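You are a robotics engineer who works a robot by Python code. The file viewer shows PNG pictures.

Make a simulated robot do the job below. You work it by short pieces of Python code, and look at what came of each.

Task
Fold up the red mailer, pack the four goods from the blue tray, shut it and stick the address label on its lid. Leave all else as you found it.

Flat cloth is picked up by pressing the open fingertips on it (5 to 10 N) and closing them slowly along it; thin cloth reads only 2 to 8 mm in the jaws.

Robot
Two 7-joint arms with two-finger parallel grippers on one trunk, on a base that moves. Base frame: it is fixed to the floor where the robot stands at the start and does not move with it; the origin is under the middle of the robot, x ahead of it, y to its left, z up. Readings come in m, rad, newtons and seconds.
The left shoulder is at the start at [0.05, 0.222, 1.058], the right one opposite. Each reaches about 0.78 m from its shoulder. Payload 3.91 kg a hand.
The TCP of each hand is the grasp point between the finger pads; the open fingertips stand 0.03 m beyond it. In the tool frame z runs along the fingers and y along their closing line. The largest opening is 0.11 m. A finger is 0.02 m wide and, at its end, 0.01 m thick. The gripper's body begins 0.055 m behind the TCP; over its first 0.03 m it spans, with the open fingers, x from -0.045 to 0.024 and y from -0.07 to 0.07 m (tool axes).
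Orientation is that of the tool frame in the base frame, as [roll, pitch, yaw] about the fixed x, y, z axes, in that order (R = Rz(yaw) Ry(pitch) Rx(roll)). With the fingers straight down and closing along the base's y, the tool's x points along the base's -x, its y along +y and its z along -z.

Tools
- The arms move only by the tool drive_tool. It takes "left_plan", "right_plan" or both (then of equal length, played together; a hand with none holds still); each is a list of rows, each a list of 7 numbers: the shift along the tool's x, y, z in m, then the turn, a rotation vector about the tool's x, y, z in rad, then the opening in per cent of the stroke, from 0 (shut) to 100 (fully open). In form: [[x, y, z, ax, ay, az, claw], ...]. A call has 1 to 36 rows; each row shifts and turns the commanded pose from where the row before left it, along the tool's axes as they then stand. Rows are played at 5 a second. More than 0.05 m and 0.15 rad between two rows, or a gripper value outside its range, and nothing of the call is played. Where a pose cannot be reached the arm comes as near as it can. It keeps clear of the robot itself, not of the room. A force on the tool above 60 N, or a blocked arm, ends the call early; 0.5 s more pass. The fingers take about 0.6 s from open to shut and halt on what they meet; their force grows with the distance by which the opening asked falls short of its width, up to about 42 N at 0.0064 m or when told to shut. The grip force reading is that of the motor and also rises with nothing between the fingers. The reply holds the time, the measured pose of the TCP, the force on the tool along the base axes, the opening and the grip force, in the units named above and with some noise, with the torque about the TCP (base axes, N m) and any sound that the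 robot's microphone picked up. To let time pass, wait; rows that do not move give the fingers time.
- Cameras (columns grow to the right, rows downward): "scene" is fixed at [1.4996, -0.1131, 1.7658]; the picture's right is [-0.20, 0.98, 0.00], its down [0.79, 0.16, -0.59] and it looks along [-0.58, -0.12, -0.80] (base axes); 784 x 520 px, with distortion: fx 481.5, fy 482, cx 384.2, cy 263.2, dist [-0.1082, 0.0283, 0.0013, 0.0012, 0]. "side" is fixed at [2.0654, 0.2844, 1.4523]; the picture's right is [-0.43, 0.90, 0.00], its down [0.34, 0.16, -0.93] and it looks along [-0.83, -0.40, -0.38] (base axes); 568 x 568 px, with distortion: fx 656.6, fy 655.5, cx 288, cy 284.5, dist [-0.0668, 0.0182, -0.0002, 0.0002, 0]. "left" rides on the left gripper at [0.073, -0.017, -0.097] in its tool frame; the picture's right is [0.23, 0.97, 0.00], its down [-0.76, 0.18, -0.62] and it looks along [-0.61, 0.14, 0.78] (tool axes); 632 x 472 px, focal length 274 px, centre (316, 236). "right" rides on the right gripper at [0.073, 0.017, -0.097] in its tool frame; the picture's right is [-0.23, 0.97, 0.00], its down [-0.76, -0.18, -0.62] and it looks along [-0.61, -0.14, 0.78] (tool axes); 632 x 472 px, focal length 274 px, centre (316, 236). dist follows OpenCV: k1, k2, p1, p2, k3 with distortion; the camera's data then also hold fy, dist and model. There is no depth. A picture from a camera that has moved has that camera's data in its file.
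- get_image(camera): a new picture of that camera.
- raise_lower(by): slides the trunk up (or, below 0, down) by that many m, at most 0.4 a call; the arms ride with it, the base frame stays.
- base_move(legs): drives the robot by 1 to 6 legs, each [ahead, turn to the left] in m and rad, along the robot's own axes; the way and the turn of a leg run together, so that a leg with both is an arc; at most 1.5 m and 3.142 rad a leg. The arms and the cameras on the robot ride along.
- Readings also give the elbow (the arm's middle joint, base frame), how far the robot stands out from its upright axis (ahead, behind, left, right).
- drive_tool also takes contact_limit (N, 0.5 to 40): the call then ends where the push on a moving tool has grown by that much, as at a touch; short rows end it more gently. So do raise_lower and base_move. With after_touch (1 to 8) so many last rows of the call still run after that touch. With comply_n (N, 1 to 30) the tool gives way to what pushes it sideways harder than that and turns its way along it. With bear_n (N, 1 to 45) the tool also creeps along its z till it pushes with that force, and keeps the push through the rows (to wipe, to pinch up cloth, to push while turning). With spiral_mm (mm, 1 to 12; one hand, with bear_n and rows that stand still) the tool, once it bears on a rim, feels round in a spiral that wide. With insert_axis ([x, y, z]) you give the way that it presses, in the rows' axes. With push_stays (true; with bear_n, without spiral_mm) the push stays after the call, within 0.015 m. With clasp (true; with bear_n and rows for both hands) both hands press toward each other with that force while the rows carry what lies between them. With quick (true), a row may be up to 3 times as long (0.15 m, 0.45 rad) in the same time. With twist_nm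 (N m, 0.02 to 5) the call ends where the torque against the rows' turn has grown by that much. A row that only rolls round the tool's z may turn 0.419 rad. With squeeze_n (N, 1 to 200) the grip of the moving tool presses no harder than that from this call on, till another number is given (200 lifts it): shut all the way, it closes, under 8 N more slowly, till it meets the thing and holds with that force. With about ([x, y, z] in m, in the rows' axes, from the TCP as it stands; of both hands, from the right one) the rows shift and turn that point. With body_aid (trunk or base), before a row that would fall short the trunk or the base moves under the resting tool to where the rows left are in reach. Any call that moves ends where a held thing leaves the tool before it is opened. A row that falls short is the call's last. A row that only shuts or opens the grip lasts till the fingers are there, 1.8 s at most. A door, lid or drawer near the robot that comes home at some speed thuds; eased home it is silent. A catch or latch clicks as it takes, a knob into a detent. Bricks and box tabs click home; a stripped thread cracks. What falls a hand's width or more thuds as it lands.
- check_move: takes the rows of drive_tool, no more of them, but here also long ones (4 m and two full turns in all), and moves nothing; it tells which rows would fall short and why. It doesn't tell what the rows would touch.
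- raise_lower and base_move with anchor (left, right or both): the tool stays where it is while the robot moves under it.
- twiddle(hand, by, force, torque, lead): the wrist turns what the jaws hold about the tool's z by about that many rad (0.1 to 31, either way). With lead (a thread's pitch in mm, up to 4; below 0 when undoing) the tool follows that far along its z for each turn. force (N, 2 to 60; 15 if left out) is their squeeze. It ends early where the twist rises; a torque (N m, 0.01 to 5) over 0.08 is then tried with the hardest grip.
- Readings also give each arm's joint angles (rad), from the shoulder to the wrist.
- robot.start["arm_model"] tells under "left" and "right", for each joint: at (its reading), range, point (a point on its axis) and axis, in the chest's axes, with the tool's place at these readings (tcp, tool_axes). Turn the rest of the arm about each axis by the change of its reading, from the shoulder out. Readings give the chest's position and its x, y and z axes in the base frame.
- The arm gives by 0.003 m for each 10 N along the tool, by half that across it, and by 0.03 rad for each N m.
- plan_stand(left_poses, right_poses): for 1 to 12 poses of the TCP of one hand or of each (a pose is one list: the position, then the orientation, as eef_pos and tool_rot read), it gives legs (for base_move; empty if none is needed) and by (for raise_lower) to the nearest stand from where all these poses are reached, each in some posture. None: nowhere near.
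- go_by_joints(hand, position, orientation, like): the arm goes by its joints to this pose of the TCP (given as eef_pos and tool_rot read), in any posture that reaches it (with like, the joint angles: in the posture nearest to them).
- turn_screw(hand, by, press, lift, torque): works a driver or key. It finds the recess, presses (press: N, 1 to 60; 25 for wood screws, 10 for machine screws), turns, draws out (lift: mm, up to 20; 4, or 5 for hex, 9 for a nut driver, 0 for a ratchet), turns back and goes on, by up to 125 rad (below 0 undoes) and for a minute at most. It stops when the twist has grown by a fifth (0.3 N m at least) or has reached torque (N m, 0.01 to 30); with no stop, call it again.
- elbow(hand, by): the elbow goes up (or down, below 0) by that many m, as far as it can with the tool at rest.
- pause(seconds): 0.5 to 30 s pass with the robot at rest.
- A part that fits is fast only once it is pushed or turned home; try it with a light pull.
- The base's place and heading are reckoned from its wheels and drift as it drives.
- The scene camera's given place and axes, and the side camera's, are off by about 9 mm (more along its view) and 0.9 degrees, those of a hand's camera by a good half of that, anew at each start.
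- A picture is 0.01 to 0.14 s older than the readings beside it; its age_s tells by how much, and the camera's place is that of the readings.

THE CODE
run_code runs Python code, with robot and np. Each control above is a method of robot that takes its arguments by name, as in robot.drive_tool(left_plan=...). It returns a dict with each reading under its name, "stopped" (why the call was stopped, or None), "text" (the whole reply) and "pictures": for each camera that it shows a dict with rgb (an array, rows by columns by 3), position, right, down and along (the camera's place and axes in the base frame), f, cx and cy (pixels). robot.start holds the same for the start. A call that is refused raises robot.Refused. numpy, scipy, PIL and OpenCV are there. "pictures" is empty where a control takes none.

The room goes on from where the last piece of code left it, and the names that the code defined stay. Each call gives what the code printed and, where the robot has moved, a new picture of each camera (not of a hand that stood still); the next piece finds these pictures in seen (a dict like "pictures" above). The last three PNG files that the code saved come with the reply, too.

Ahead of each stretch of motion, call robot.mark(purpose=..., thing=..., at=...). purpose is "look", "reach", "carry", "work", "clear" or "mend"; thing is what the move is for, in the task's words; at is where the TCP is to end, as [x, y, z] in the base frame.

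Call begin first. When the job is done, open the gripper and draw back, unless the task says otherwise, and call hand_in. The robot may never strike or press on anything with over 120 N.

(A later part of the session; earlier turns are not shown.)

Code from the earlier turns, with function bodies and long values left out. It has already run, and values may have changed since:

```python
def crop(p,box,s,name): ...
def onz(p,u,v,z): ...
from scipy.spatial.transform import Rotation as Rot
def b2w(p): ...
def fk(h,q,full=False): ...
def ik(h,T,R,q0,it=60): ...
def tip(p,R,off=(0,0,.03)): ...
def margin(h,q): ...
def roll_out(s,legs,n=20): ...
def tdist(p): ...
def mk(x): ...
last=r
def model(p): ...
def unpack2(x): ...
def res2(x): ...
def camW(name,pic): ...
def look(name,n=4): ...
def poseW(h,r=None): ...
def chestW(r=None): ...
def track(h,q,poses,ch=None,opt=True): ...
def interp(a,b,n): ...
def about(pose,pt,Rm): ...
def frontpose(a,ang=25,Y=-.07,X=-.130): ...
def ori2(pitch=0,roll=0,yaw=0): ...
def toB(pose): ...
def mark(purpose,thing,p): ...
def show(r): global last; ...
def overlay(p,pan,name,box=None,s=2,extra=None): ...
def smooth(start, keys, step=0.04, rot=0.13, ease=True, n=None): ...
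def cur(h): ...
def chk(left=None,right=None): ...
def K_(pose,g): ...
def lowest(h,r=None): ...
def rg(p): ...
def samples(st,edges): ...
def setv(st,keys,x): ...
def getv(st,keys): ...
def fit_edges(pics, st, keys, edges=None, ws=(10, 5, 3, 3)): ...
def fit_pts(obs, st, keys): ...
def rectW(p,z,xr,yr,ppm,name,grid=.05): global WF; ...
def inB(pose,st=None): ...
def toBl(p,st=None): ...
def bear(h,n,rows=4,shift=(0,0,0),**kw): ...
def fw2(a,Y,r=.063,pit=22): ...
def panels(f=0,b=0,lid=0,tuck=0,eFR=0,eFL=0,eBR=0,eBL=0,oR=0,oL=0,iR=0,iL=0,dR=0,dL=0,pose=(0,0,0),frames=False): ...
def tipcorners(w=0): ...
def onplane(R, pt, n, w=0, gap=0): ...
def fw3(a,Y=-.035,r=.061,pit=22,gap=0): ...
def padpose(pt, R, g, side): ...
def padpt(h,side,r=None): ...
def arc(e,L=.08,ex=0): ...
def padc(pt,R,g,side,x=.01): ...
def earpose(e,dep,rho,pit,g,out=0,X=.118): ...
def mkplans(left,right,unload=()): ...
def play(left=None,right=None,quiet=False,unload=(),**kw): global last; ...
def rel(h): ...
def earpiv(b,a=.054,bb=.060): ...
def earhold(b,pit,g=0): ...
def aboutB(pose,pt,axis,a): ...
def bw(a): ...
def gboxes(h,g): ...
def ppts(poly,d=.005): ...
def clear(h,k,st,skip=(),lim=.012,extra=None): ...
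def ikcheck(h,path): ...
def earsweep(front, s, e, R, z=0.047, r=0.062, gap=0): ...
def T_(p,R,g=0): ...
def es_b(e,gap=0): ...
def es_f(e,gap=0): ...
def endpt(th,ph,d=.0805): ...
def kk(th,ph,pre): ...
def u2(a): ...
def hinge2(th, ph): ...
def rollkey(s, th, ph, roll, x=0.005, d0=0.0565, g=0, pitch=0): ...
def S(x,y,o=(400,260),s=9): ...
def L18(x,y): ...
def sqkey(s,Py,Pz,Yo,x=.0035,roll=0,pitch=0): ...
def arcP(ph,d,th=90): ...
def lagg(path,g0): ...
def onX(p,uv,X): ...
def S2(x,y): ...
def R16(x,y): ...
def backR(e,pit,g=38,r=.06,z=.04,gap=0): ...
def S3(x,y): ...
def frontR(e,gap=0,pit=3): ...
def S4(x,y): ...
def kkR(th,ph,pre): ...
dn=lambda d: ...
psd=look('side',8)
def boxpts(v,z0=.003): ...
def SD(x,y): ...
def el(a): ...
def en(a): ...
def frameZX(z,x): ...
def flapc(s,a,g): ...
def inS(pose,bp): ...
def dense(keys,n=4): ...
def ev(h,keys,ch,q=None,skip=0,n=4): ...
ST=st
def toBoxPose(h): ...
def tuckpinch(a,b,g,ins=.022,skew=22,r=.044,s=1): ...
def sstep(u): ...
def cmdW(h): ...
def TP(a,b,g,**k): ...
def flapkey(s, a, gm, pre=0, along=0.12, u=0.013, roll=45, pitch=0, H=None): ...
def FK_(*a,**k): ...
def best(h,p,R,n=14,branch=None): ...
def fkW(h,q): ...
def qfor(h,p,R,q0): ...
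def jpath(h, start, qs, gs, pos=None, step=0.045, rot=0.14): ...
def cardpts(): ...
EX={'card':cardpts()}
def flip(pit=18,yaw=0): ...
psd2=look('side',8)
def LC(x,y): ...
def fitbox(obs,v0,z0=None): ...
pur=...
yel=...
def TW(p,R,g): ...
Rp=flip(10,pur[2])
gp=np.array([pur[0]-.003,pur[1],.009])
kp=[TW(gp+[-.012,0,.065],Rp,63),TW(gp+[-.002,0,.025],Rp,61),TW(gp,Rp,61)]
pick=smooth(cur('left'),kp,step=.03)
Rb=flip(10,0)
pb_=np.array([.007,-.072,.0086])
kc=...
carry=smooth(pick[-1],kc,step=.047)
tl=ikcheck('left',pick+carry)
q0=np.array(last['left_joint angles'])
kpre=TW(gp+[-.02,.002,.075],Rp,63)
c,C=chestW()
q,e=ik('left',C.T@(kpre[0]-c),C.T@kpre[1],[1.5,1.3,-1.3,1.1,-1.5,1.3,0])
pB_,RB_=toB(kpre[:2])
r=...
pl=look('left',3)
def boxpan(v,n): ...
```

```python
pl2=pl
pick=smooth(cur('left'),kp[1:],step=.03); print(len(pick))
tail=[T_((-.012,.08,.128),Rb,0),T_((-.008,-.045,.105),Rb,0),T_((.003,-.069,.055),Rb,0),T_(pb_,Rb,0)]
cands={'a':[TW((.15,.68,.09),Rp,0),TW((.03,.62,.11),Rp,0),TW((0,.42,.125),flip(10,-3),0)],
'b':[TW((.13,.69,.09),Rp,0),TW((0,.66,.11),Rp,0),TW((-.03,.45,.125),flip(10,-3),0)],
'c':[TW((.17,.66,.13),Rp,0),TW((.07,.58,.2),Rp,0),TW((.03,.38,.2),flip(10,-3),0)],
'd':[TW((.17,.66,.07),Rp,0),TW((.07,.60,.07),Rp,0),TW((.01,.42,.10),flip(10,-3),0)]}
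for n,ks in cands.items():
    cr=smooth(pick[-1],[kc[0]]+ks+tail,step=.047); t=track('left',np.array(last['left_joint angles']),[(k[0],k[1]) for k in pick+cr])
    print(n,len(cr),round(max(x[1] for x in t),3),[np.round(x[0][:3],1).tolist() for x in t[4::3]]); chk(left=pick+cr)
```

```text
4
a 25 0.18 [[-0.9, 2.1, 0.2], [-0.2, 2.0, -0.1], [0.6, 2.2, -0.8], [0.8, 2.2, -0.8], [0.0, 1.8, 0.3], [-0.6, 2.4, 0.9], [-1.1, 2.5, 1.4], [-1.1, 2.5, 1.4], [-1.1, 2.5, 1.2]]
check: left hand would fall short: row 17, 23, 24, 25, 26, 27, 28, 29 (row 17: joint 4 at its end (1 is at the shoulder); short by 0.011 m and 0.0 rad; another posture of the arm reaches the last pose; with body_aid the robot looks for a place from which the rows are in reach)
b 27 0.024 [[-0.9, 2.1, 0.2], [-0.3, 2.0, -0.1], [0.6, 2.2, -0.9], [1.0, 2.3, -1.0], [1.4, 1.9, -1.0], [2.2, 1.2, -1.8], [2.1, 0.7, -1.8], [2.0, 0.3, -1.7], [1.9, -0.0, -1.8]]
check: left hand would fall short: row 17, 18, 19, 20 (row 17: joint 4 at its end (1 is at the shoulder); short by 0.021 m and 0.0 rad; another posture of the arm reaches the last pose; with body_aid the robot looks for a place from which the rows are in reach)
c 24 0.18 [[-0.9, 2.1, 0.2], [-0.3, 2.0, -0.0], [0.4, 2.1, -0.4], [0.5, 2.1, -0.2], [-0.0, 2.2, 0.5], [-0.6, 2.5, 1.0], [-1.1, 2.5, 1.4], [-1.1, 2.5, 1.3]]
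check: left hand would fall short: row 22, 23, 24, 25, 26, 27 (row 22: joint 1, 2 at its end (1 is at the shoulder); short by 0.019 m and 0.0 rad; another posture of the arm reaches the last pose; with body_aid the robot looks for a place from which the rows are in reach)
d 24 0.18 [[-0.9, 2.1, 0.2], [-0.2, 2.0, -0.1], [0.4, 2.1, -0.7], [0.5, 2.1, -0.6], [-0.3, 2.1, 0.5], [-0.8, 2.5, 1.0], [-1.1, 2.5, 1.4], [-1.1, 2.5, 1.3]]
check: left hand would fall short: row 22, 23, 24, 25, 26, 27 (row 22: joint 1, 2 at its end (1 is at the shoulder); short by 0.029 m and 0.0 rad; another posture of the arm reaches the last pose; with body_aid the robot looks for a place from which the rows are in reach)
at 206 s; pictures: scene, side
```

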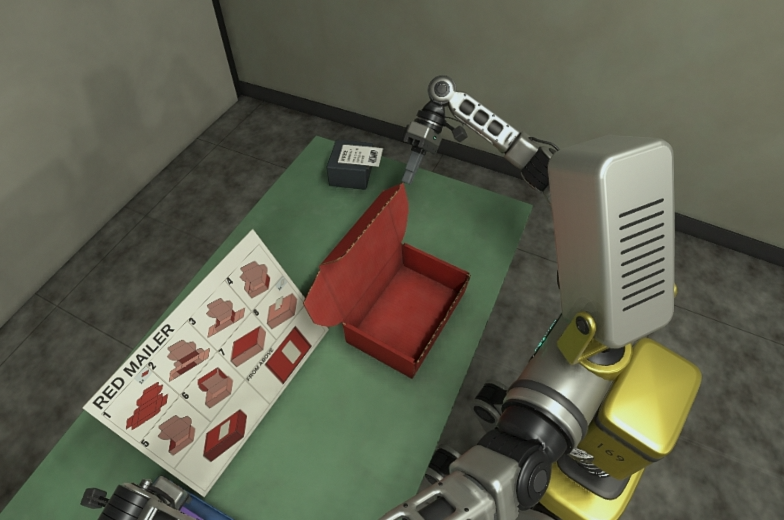

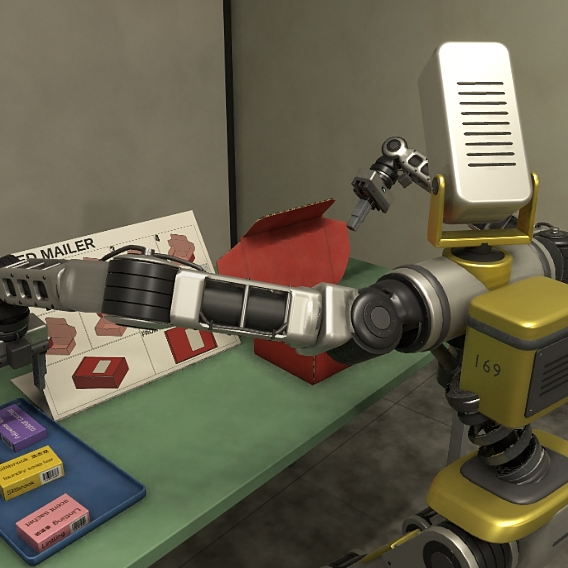

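```python
cands={'e':[TW((.13,.69,.09),Rp,0),TW((.0,.665,.11),Rp,0),TW((.015,.54,.12),Rp,0),TW((.055,.40,.125),flip(10,-3),0)],
'f':[TW((.13,.70,.09),Rp,0),TW((-.02,.69,.11),Rp,0),TW((.0,.55,.12),Rp,0),TW((.05,.40,.125),flip(10,-3),0)],
'g':[TW((.13,.68,.09),Rp,0),TW((.03,.63,.11),Rp,0),TW((.02,.52,.12),Rp,0),TW((.045,.40,.125),flip(10,-3),0)]}
for n,ks in cands.items():
    cr=smooth(pick[-1],[kc[0]]+ks+tail,step=.047); t=track('left',np.array(last['left_joint angles']),[(k[0],k[1]) for k in pick+cr])
    print(n,len(cr),round(max(x[1] for x in t),3),[np.round(x[0][:4],1).tolist() for x in t[4::3]]); chk(left=pick+cr)
```

```text
e 29 0.0 [[-0.9, 2.1, 0.2, 1.0], [-0.4, 2.0, -0.0, 1.3], [0.5, 2.1, -0.8, 1.8], [0.9, 2.3, -1.0, 2.1], [0.8, 2.0, -0.7, 2.3], [1.2, 1.3, -0.8, 2.3], [1.6, 1.0, -1.3, 2.3], [1.9, 0.6, -1.6, 2.1], [1.9, 0.1, -1.7, 1.7], [1.8, -0.0, -1.8, 1.5]]
check: left hand would fall short: row 26, 27, 28, 29, 30, 31, 32 (row 26: joint 1, 2 at its end (1 is at the shoulder); short by 0.01 m and 0.0 rad; another posture of the arm reaches the last pose; with body_aid the robot looks for a place from which the rows are in reach)
f 30 0.0 [[-0.9, 2.1, 0.2, 1.0], [-0.4, 2.0, -0.0, 1.3], [0.5, 2.1, -0.9, 1.8], [1.0, 2.3, -1.1, 2.0], [1.0, 2.2, -0.9, 2.3], [0.7, 1.6, -0.4, 2.4], [1.4, 1.1, -1.0, 2.3], [1.7, 0.7, -1.4, 2.2], [1.9, 0.3, -1.7, 1.9], [1.8, -0.0, -1.8, 1.6]]
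check: left hand would fall short: row 27, 28, 29, 30, 31, 32, 33 (row 27: joint 1, 2 at its end (1 is at the shoulder); short by 0.007 m and 0.0 rad; another posture of the arm reaches the last pose; with body_aid the robot looks for a place from which the rows are in reach)
g 25 0.18 [[-0.9, 2.1, 0.2, 1.0], [-0.3, 2.0, -0.1, 1.4], [0.6, 2.2, -0.9, 2.0], [0.8, 2.1, -0.7, 2.3], [-0.1, 2.0, 0.3, 2.4], [-0.6, 2.4, 0.8, 2.3], [-1.1, 2.5, 1.4, 2.1], [-1.1, 2.5, 1.4, 2.1], [-1.1, 2.5, 1.2, 2.1]]
check: left hand would fall short: row 23, 24, 25, 26, 27, 28, 29 (row 23: joint 1, 2 at its end (1 is at the shoulder); short by 0.028 m and 0.0 rad; another posture of the arm reaches the last pose; with body_aid the robot looks for a place from which the rows are in reach)
at 206 s; pictures: scene, side
```

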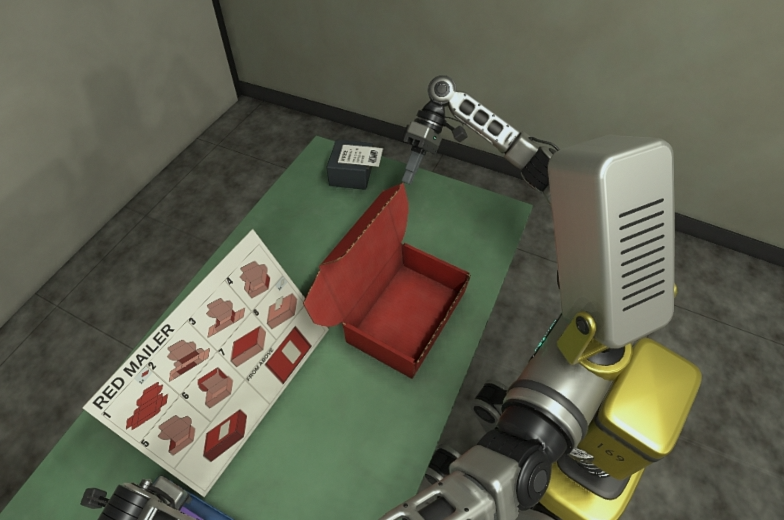

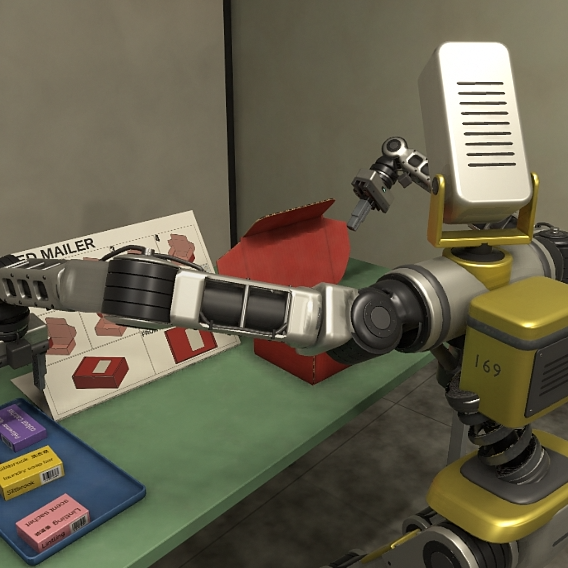

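```python
pick=smooth(cur('left'),kp[1:],step=.028); pick=[(k[0],k[1],61.) for k in pick]
r=play(left=pick+[(pick[-1][0],pick[-1][1],0.)],squeeze_n=15)
Fz0=r['left_wrist_force'][2]
cands={'h':[TW((.12,.69,.06),Rp,0),TW((-.01,.67,.06),Rp,0),TW((.0,.54,.06),Rp,0),TW((.045,.40,.085),flip(10,-3),0)],
'i':[TW((.12,.69,.07),Rp,0),TW((-.02,.66,.08),flip(0,0),0),TW((-.025,.53,.09),flip(-5,0),0),TW((.0,.40,.11),flip(-5,-3),0)],
'j':[TW((.12,.69,.07),Rp,0),TW((-.0,.66,.09),Rp,0),TW((.0,.53,.11),Rp,0),TW((.022,.42,.125),flip(10,-3),0)],
'k':[TW((.12,.68,.06),Rp,0),TW((.04,.62,.05),Rp,0),TW((.025,.52,.05),Rp,0),TW((.04,.40,.07),flip(10,-3),0)]}
CR={}
for n,ks in cands.items():
    CR[n]=smooth(cur('left'),[kc[0]]+ks+tail,step=.047); print(n,len(CR[n])); chk(left=CR[n])
```

```text
t 208.5 stopped: None
left tcp [0.2412 0.6936 0.0377] tip [0.2465 0.6935 0.0082] F [ 0.4  0.  -0.1] T [-0.01  0.02 -0.04] open 0.0568 grip 12.3 q [-0.99  2.04  0.37  0.99 -0.92  1.02 -0.2 ]
right tcp [ 0.1587 -0.1417  0.2077] tip [ 0.1604 -0.1207  0.1864] F [0.3 0.6 0.1] T [-0.02  0.01  0.01] open 0.0 grip 32.6 q [ 1.49  0.59 -0.96  0.84  1.93 -1.82  0.27]
  >> left joints allow a turn about the tool's z of: [2.793, -3.84]
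  >> stops so far: 1, the hardest at 79 N
h 28
check: left hand would fall short: row 21, 22, 23, 24, 25, 26, 27 (row 21: joint 1, 2 at its end (1 is at the shoulder); short by 0.008 m and 0.0 rad; another posture of the arm reaches the last pose; with body_aid the robot looks for a place from which the rows are in reach)
i 27
check: left hand would fall short: row 21, 22, 23, 24, 25, 26, 27 (row 21: joint 1, 2 at its end (1 is at the shoulder); short by 0.039 m and 0.035 rad; another posture of the arm reaches the last pose; with body_aid the robot looks for a place from which the rows are in reach)
j 27
check: left hand would fall short: row 20, 21, 22, 23, 24, 25, 26, 27 (row 20: joint 1, 2 at its end (1 is at the shoulder); short by 0.004 m and 0.0 rad; another posture of the arm reaches the last pose; with body_aid the robot looks for a place from which the rows are in reach)
k 24
check: left hand would fall short: row 18, 19, 20, 21, 22, 23 (row 18: joint 1, 2 at its end (1 is at the shoulder); short by 0.03 m and 0.0 rad; another posture of the arm reaches the last pose; with body_aid the robot looks for a place from which the rows are in reach)
at 208 s; pictures: scene, left, side
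```

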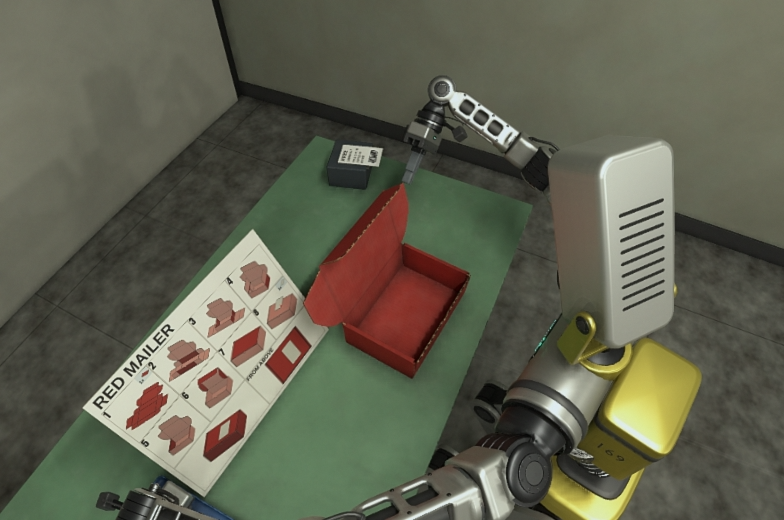

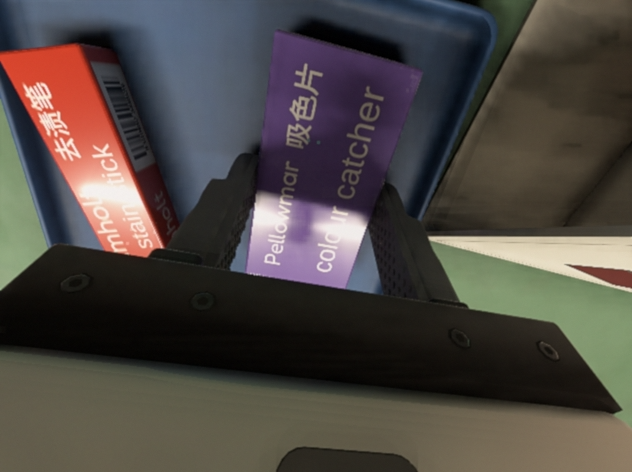

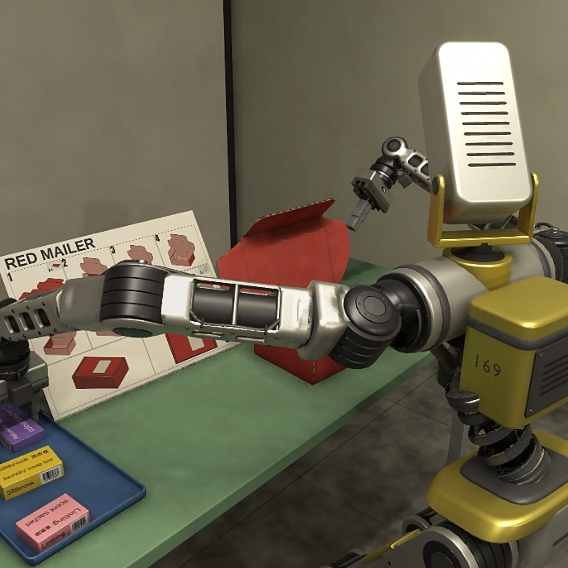

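```python
ks=[TW(gp+[0,.002,.035],Rp,0),TW((.15,.67,.075),Rp,0),TW((.05,.585,.08),Rp,0)]
p1=smooth(cur('left'),ks,step=.045)
t=track('left',np.array(last['left_joint angles']),[(k[0],k[1]) for k in p1]); print(np.round(t[-1][0],2),t[-1][2])
mark('carry','purple good to the mailer',T_(pb_,Rb,0)[0])
r=play(left=p1); eb=b2w(r['left_elbow']); c,C=chestW(); print(eb,c)
r=robot.elbow(hand='left',by=float(c[2]-.015-eb[2])); show(r); print(b2w(r['left_elbow']))
p2=smooth(cur('left'),[TW((.055,.40,.115),flip(10,-3),0)]+tail,step=.047); print(len(p2)); chk(left=p2)
```

```text
[ 0.57  2.12 -0.77  2.15 -1.31  1.06  0.41] [-0.2475  0.6732  0.3883]
t 211.0 stopped: None
left tcp [0.0411 0.5815 0.1092] tip [0.0464 0.5815 0.0797] F [0.3 0.5 0. ] T [0.02 0.01 0.  ] open 0.0567 grip 12.0 q [ 0.49  2.19 -0.74  2.17 -1.27  0.99  0.4 ]
right tcp [ 0.1585 -0.1418  0.2077] tip [ 0.1602 -0.1208  0.1864] F [-0.3 -0.3  0.2] T [-0.01 -0.03 -0.03] open 0.0 grip 31.9 q [ 1.49  0.59 -0.96  0.84  1.93 -1.82  0.27]
  >> left joints allow a turn about the tool's z of: [3.316, -2.967]
  >> stops so far: 1, the hardest at 79 N
[-0.2458  0.6614  0.4095] [-0.339   0.1997  0.2584]
t 213.3 stopped: None
left tcp [0.041  0.5817 0.1104] tip [0.0462 0.5816 0.0809] F [-0.1  0.9 -0.9] T [-0.04 -0.02  0.03] open 0.0567 grip 11.9 q [ 1.74  1.9  -1.57  2.17 -1.61  1.58  0.48]
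right tcp [ 0.1585 -0.1418  0.2075] tip [ 0.1603 -0.1209  0.1862] F [-0.1 -0.   0.2] T [-0.03  0.01  0.01] open 0.0 grip 32.4 q [ 1.48  0.59 -0.95  0.85  1.92 -1.82  0.27]
  >> stops so far: 1, the hardest at 79 N
[-0.2488  0.7015  0.2482]
16
check: every row is in reach
at 213 s; pictures: scene, left, side
```

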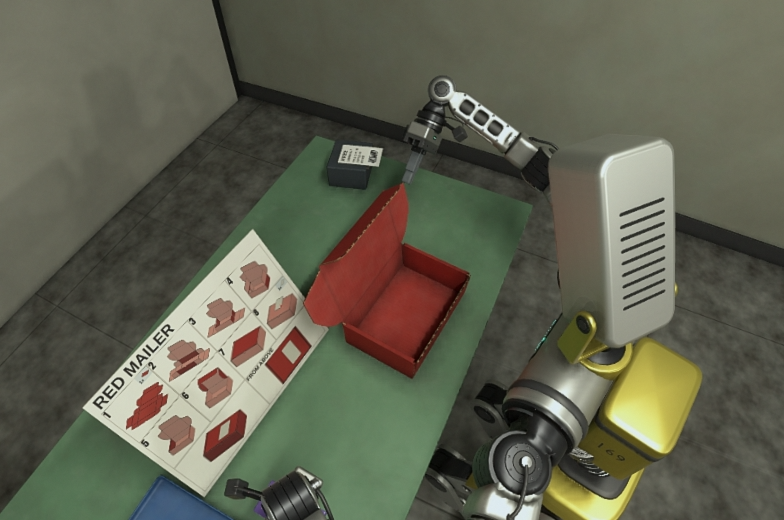

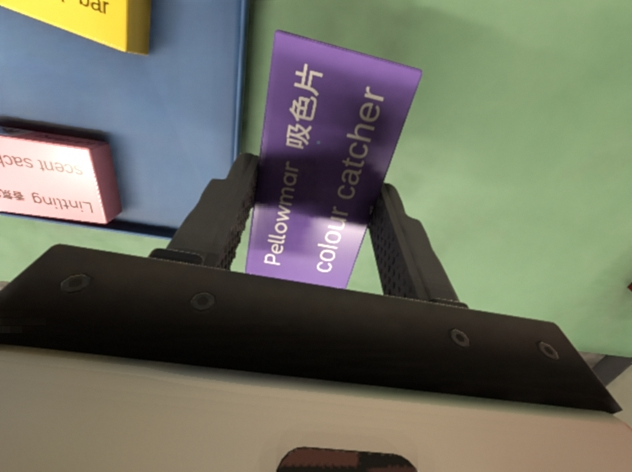

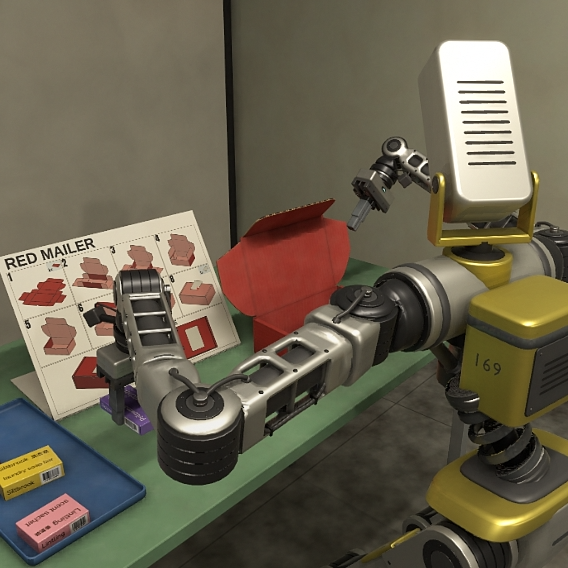

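```python
pl3=look('left',4)
p2=smooth(cur('left'),[TW((.055,.40,.115),flip(10,-3),0),T_((-.012,.08,.125),Rb,0),T_((-.006,-.04,.105),Rb,0),T_((.004,-.066,.06),Rb,0)],step=.047)
chk(left=p2); r=play(left=p2); rel('left')
pl=look('left',3); psc=look('scene',3)
overlay(pl,panels(**ST),'a.png',s=1.8); overlay(psc,panels(**ST),'b.png',box=(280,150,520,400),s=4)
```

```text
check: every row is in reach
t 216.7 stopped: None
left tcp [0.0393 0.0385 0.0884] tip [0.0446 0.0379 0.0589] F [-0.3 -0.6 -0.9] T [-0.02 -0.02  0.02] open 0.0567 grip 12.2 q [ 1.68  0.03 -1.63  1.59 -1.64  1.53  1.69]
right tcp [ 0.1585 -0.1418  0.2077] tip [ 0.1603 -0.1209  0.1864] F [ 0.9 -0.4  0.3] T [-0.   -0.02  0.  ] open 0.0 grip 33.4 q [ 1.48  0.59 -0.95  0.84  1.92 -1.83  0.27]
  >> left joints allow a turn about the tool's z of: [4.538, -1.222]
  >> stops so far: 1, the hardest at 79 N
left tip in blank [ 0.0026 -0.0628  0.0589] yaw,pitch,roll [179.7 -10.1   0.1]
at 217 s; pictures: scene, left, side, a.png, b.png
```

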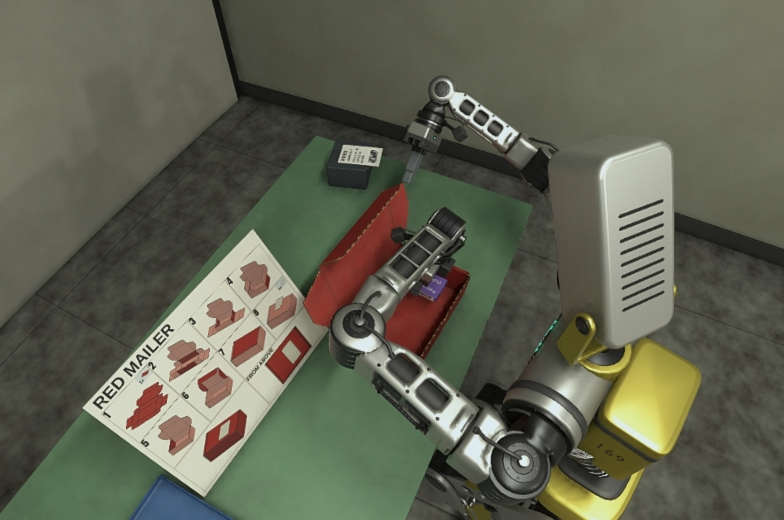

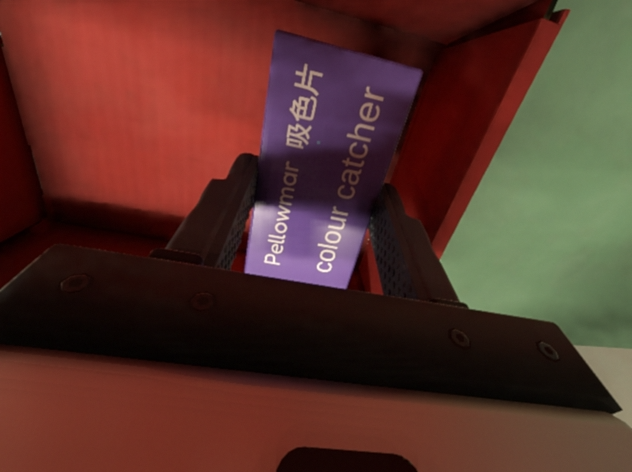

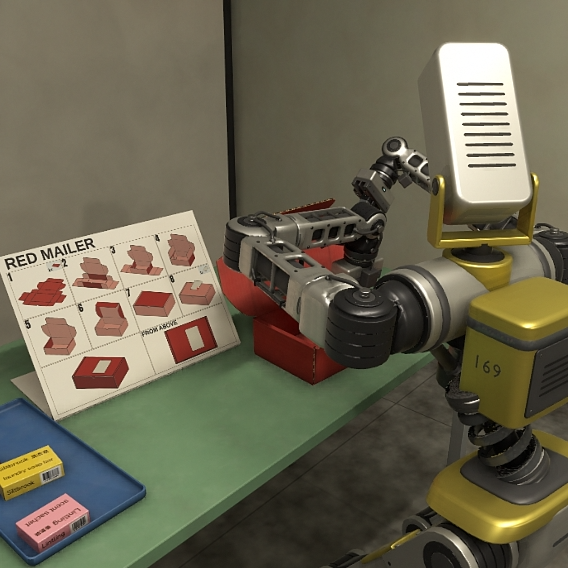

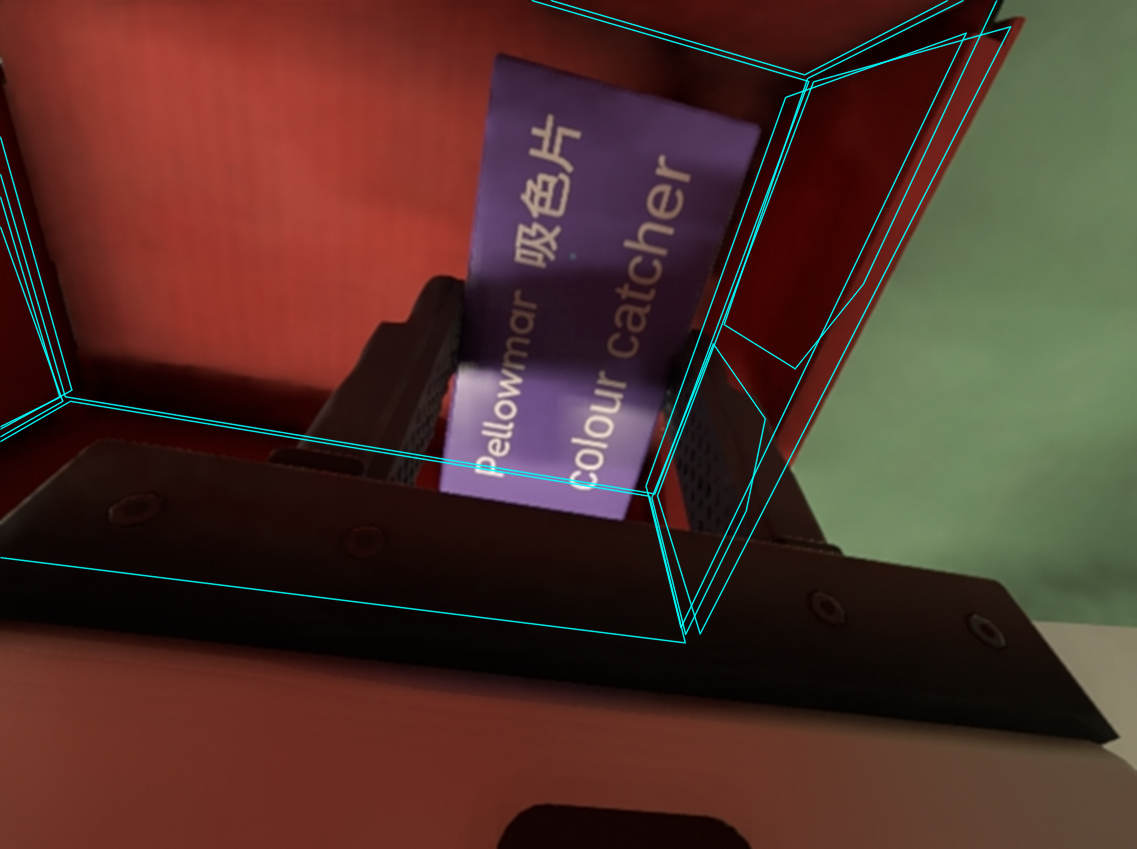

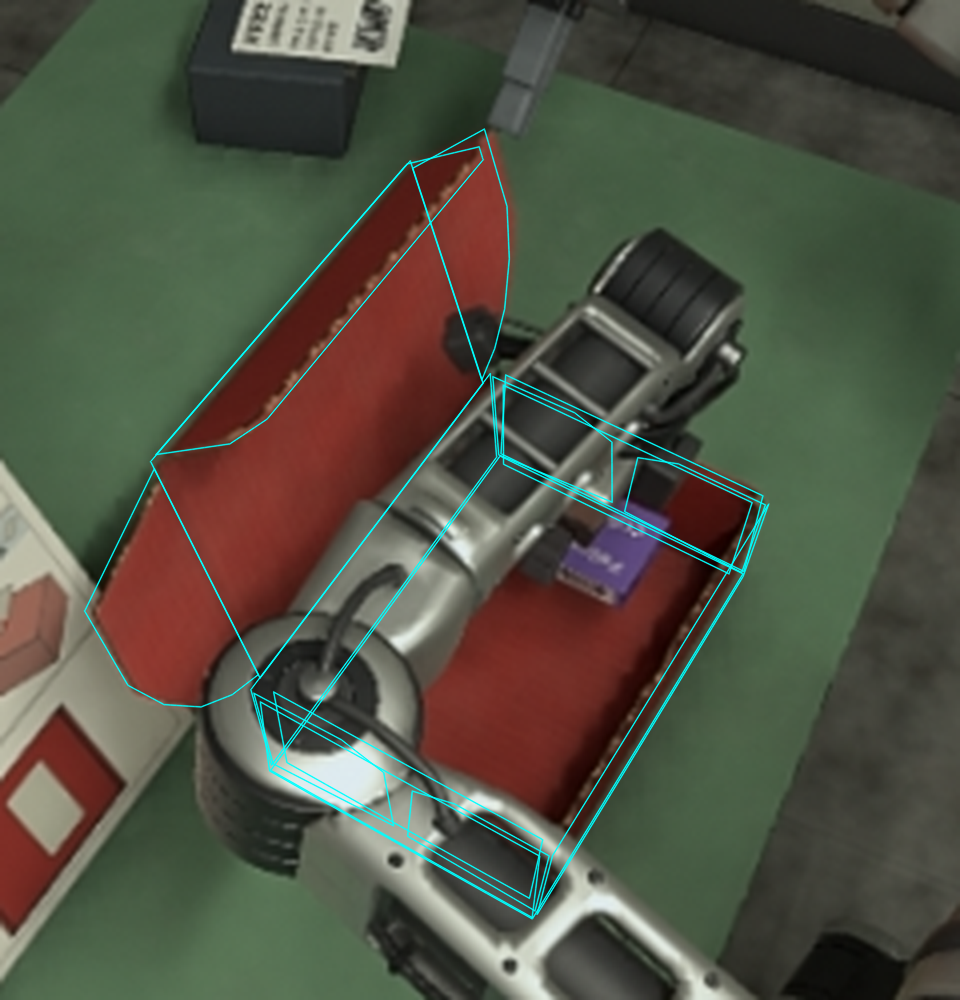

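```python
ST['pose']=(ST['pose'][0],ST['pose'][1]-.002,ST['pose'][2])
for z in(.022,.026,.03): print(z,[onz(pl2,*L18(*uv),z).round(4) for uv in((208,33),(303,23),(313,322),(362,278))])
print('bottom',onz(pl2,*L18(327,37),.0037),onz(pl2,*L18(386,262),.0037))
crop(pl2,(100,0,240,200),5,'a.png'); crop(pl3,(0,100,260,260),4,'b.png')
```

```text
0.022 [array([0.276 , 0.8155, 0.022 ]), array([0.2846, 0.7869, 0.022 ]), array([0.188 , 0.7877, 0.022 ]), array([0.2095, 0.7688, 0.022 ])]
0.026 [array([0.2758, 0.8132, 0.026 ]), array([0.2843, 0.7852, 0.026 ]), array([0.1896, 0.786 , 0.026 ]), array([0.2106, 0.7675, 0.026 ])]
0.03 [array([0.2757, 0.8109, 0.03  ]), array([0.2839, 0.7836, 0.03  ]), array([0.1912, 0.7843, 0.03  ]), array([0.2118, 0.7662, 0.03  ])]
bottom [0.2841 0.7868 0.0037] [0.2127 0.7651 0.0037]
at 217 s; pictures: a.png, b.png
```

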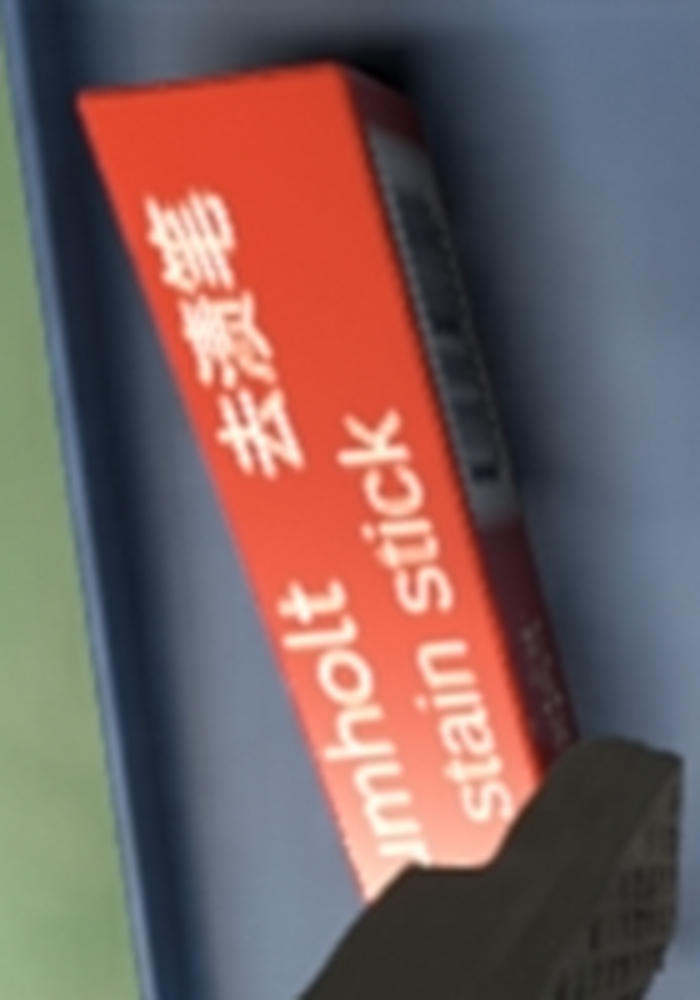

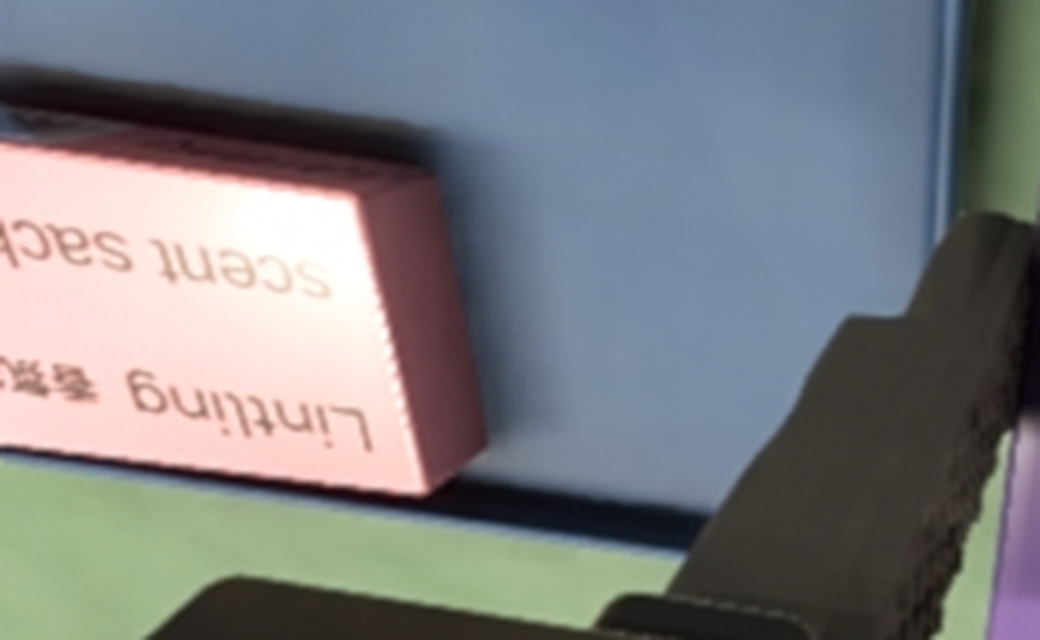

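```python
def L3(x,y): return np.array(S(x,y,(0,100),4))
pink=fitbox([(psd,4,SD(395,677)),(psd,7,SD(535,783)),(psd,6,SD(228,976)),(psd,5,SD(93,860)),(pl3,4,L3(358,195)),(pl3,7,L3(425,497)),(pl3,0,L3(437,170)),(pl3,3,L3(487,443))],[0,.76,90,.08,.05,.025])
print('rim',onz(pl3,*L3(680,555),.015),onz(pl3,*L3(100,475),.015),'floor edge',onz(pl3,*L3(700,512),.0037))
stick=np.array([.2246,.7837,16.6,.116,.0295,.02,.0037])
kd=T_((.010,-.0715,.0078),Rb,0)
pd=smooth(cur('left'),[T_((.008,-.0705,.035),Rb,0),kd],step=.022)
r=play(left=pd+[(kd[0],kd[1],57.)]); rel('left')
Rs=flip(15,stick[2]); gs=np.array([*(stick[:2]-.008*u2(stick[2])),.0115])
ks=[T_((.006,-.068,.05),Rb,57),T_((-.004,-.04,.105),Rb,55),T_((-.01,.09,.12),Rb,50),TW((.10,.42,.12),flip(12,5),45),TW((.16,.66,.10),Rs,40),TW(gs+[-.015,-.004,.06],Rs,37)]
p3=smooth(cur('left'),ks,step=.047); print(len(p3)); tl=ikcheck('left',p3); print([np.round(x[0][:4],1).tolist() for x in tl[::3]])
for k in p3:
    c_=[x for x in clear('left',k,ST,lim=.02,extra=EX) if x[0][0]!='e']
    if c_: print(np.round(k[0],3),c_)
chk(left=p3)
```

```text
[-0.0062  0.7661 92.6526  0.0784  0.0549  0.0207  0.0039] [-0.4  0.3 -0.8  0.2 -0.3 -0.1 -0.1 -0.6 -0.3 -0.1  0.1 -1.   0.   0.4
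  1.   1.3]
rim [-0.043   0.6845  0.015 ] [-0.0457  0.7924  0.015 ] floor edge [-0.0389  0.6851  0.0037]
t 218.1 stopped: None
left tcp [0.0468 0.0258 0.0386] tip [0.052  0.0254 0.0091] F [-0.7  0.3  0.5] T [0.01 0.01 0.03] open 0.0627 grip 0.1 q [ 1.6  -0.02 -1.71  1.51 -1.72  1.46  1.69]
right tcp [ 0.1584 -0.1402  0.2082] tip [ 0.1601 -0.1193  0.1869] F [ 0.2 -0.7 -0.5] T [-0.02  0.02 -0.01] open 0.0 grip 32.7 q [ 1.48  0.59 -0.95  0.84  1.92 -1.83  0.27]
  >> left joints allow a turn about the tool's z of: [4.538, -1.571]
  >> stops so far: 1, the hardest at 79 N
left tip in blank [ 0.0109 -0.0726  0.0091] yaw,pitch,roll [-179.7  -10.1   -0. ]
20
left ik err 0.0002 min margins [0.95 0.39 0.79 0.28 1.17 0.36 1.3 ] at [ 7  0  8  8 16 12  3]
[[1.7, -0.0, -1.7, 1.5], [1.9, 0.2, -1.7, 1.8], [2.0, 0.7, -1.8, 2.2], [2.0, 1.2, -1.8, 2.2], [1.9, 1.5, -1.6, 2.1], [1.7, 1.6, -1.5, 1.8], [1.5, 1.5, -1.4, 1.2]]
[0.044 0.028 0.061] [('oR', 'tip+', 16), ('oR', 'f+', 10), ('iR', 'tip+', 7), ('iR', 'f+', 1)]
[0.039 0.039 0.106] [('iR', 'tip+', 19), ('iR', 'f+', 18)]
check: every row is in reach
at 218 s; pictures: scene, left, side
```

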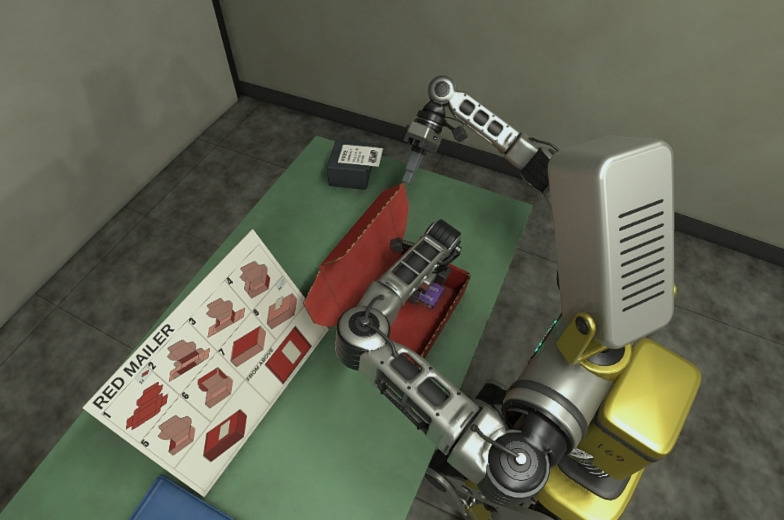

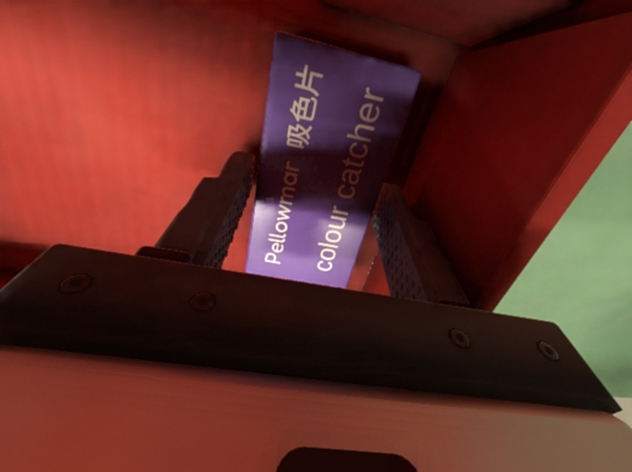

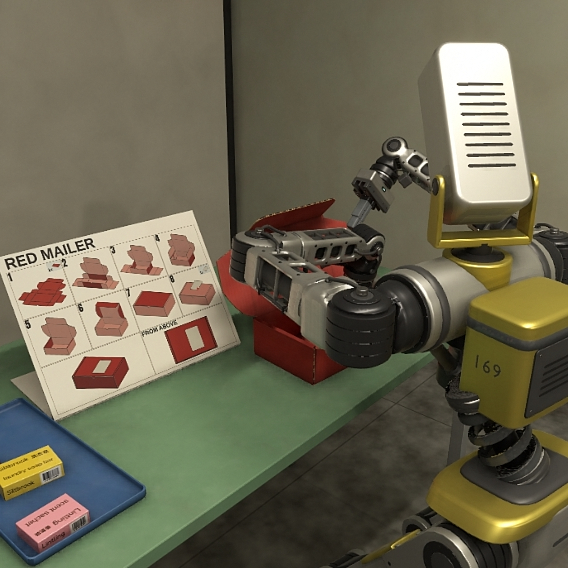

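```python
import inspect
print(len(p3), p3[:2], p3[-1] if len(p3) else None)
print(poseW('left'))
print(pur,yel,pink,stick,gs)
```

```text
20 [(array([0.0445, 0.0276, 0.0611]), array([[ 0.9812, -0.0847,  0.1737],
       [-0.0834, -0.9964, -0.0145],
       [ 0.1743, -0.0003, -0.9847]]), 57.0), (array([0.0386, 0.0391, 0.1063]), array([[ 0.9811, -0.0872,  0.173 ],
       [-0.0858, -0.9962, -0.0151],
       [ 0.1736, -0.    , -0.9848]]), 56.191549412465214)] (array([0.1945, 0.7752, 0.1005]), array([[ 0.9257,  0.2857,  0.248 ],
       [ 0.276 , -0.9583,  0.0739],
       [ 0.2588, -0.    , -0.9659]]), 37.0)
(array([0.0468, 0.0258, 0.0386]), array([[ 0.9812, -0.0818,  0.1746],
       [-0.0806, -0.9967, -0.0137],
       [ 0.1751, -0.0006, -0.9846]]))
[ 0.2467  0.691  -1.0717  0.1098  0.0554  0.0161  0.0037] [ 0.1166  0.7372 82.7432  0.0908  0.0555  0.0238  0.0038] [-0.0062  0.7661 92.6526  0.0784  0.0549  0.0207  0.0039] [ 0.2246  0.7837 16.6     0.116   0.0295  0.02    0.0037] [0.2169 0.7814 0.0115]
at 218 s; pictures: none, as the robot has not moved
```

```python
ok=chk(left=p3)
if ok:
    mark('reach','red stick in the blue tray',p3[-1][0])
    r=play(left=p3)
    print(r['text'][-600:])
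    pl=look('left'); overlay(pl,boxpan(stick,'stick'),'a.png',s=1.6)
```

```text
check: every row is in reach
t 223.1 stopped: None
left tcp [0.1972 0.7759 0.1014] tip [0.2047 0.7782 0.0725] F [-0.2 -0.2  0.6] T [-0.03  0.   -0.02] open 0.0407 grip 0.1 q [ 1.59  1.46 -1.51  1.02 -1.63  1.38  0.07]
right tcp [ 0.1584 -0.1402  0.2081] tip [ 0.1601 -0.1193  0.1868] F [ 0.6 -0.3  0.9] T [-0.02  0.02 -0.01] open 0.0 grip 32.3 q [ 1.47  0.59 -0.94  0.85  1.92 -1.82  0.27]
  >> left joints allow a turn about the tool's z of: [2.967, -2.793]
  >> stops so far: 1, the hardest at 79 N
.364, -0.004, 1.209]
right_wrist_force: [-0.5, -0.5, 0.9]
right_ft_torque: [0.02, 0.01, -0.01]
right_opening: 0.0
right_grasp_force: 32.3
right_joint angles: [1.473, 0.59, -0.935, 0.848, 1.915, -1.824, 0.271]
right_elbow: [0.6461, 0.0948, 1.0492]
left joints allow a turn about the tool's z of: [2.967, -2.793]
trunk travel left (down, up): [-0.301, 0.182]
robot x, y, heading: [1.1176, 0.1847, -2.067]
stands out: [0.625, 0.293, 0.741, 0.445]
chest position: [1.1183, 0.1862, 1.0605]
chest axes: [[-0.4765, -0.8792, 0.0], [0.8792, -0.4765, 0.0], [0.0, 0.0, 1.0]]
stops so far: 1, the hardest at 79 N
at 223 s; pictures: scene, left, side, a.png
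```

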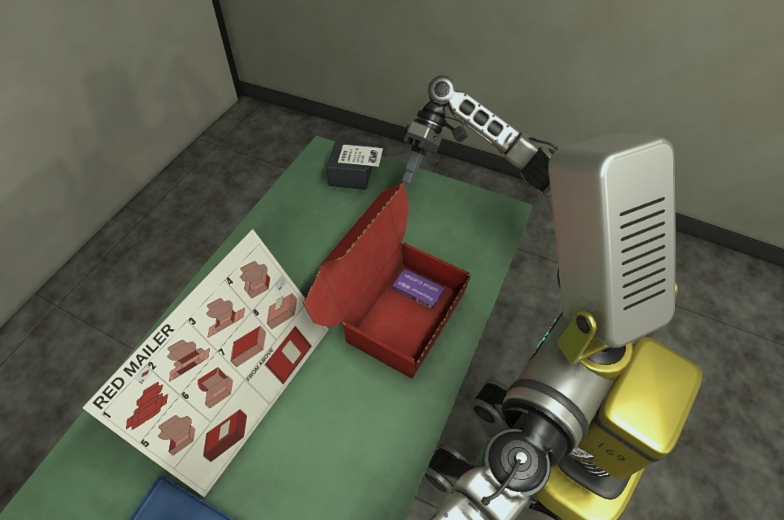

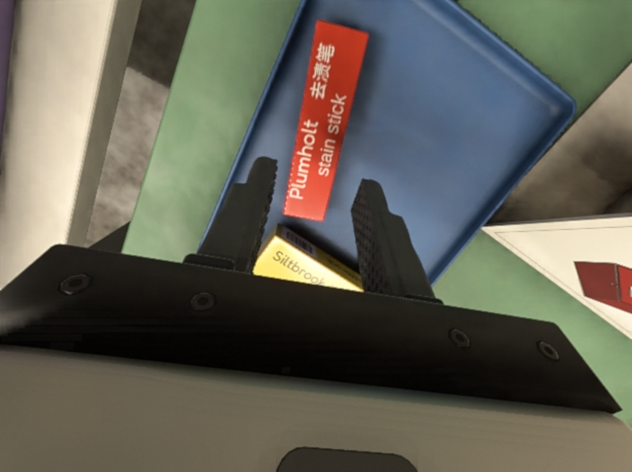

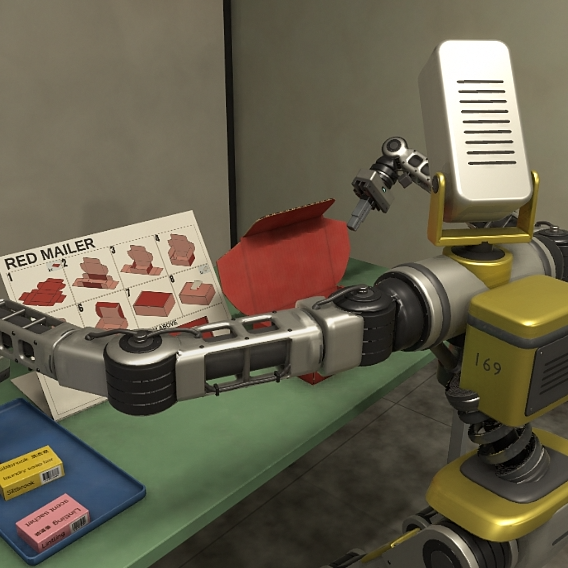

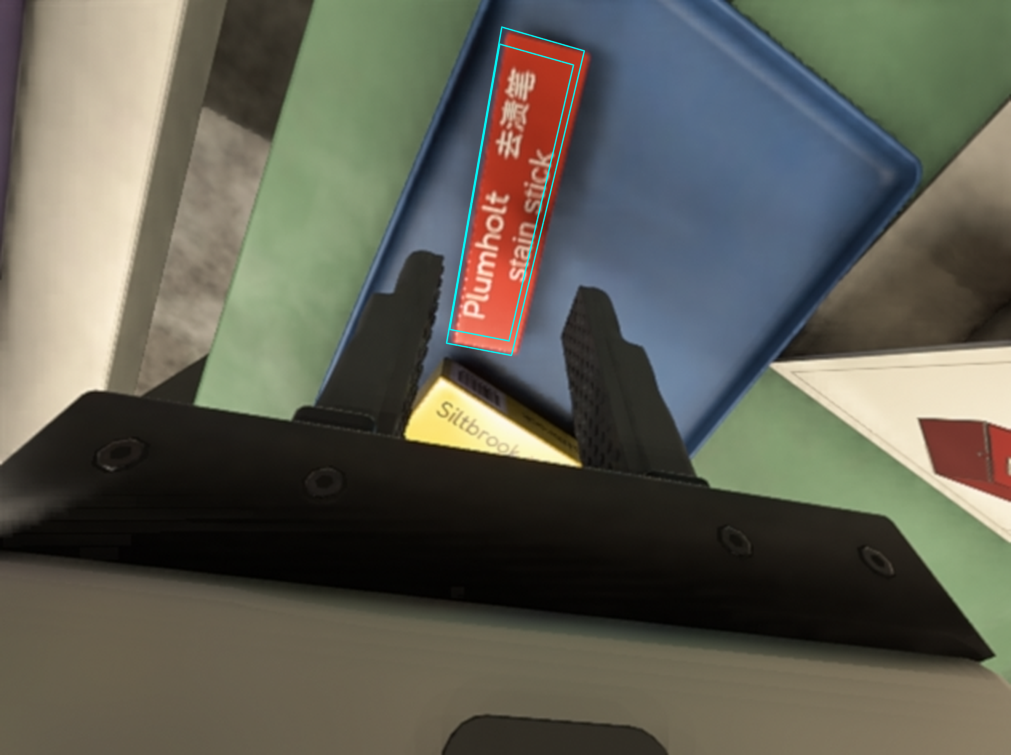

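```python
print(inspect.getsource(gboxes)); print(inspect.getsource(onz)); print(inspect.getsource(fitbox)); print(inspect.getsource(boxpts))
def fing(tipW,R,g):
    w=g/100*.11/2; out={}
    for s in(1,-1):
        out['f%d'%s]=np.array([tipW+R@np.array([x,s*y,0]) for x,y in((-.01,w),(.01,w),(.01,w+.01),(-.01,w+.01))])
    return out
pan=fing(gs,Rs,37)
overlay(pl,pan,'a.png',box=(190,0,420,260),s=4)
for uv in [(283,40),(265,88),(240,140),(215,205)]: print(uv,onz(pl,uv,.015))
for uv in [(317,21),(368,33),(323,220),(283,214)]: print(uv,onz(pl,uv,.0237))
```

```text
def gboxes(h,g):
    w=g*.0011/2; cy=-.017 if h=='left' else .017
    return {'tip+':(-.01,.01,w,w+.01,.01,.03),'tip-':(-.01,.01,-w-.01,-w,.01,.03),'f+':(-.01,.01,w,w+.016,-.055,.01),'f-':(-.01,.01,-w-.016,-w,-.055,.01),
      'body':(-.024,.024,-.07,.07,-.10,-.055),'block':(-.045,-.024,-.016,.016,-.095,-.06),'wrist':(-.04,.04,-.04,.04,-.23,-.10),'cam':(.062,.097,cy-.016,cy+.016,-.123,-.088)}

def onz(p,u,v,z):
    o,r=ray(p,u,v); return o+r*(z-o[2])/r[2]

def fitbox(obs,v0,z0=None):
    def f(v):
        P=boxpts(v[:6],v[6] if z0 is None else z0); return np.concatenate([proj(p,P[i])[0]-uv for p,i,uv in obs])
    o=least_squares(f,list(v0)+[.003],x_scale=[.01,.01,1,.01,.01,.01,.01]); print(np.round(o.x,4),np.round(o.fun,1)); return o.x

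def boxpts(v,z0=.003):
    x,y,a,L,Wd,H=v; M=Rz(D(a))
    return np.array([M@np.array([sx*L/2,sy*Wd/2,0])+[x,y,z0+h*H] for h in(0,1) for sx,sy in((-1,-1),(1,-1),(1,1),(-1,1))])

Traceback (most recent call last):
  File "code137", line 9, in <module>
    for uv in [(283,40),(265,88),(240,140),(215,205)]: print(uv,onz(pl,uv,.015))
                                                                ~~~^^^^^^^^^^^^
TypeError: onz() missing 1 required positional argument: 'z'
at 223 s; pictures: a.png
```

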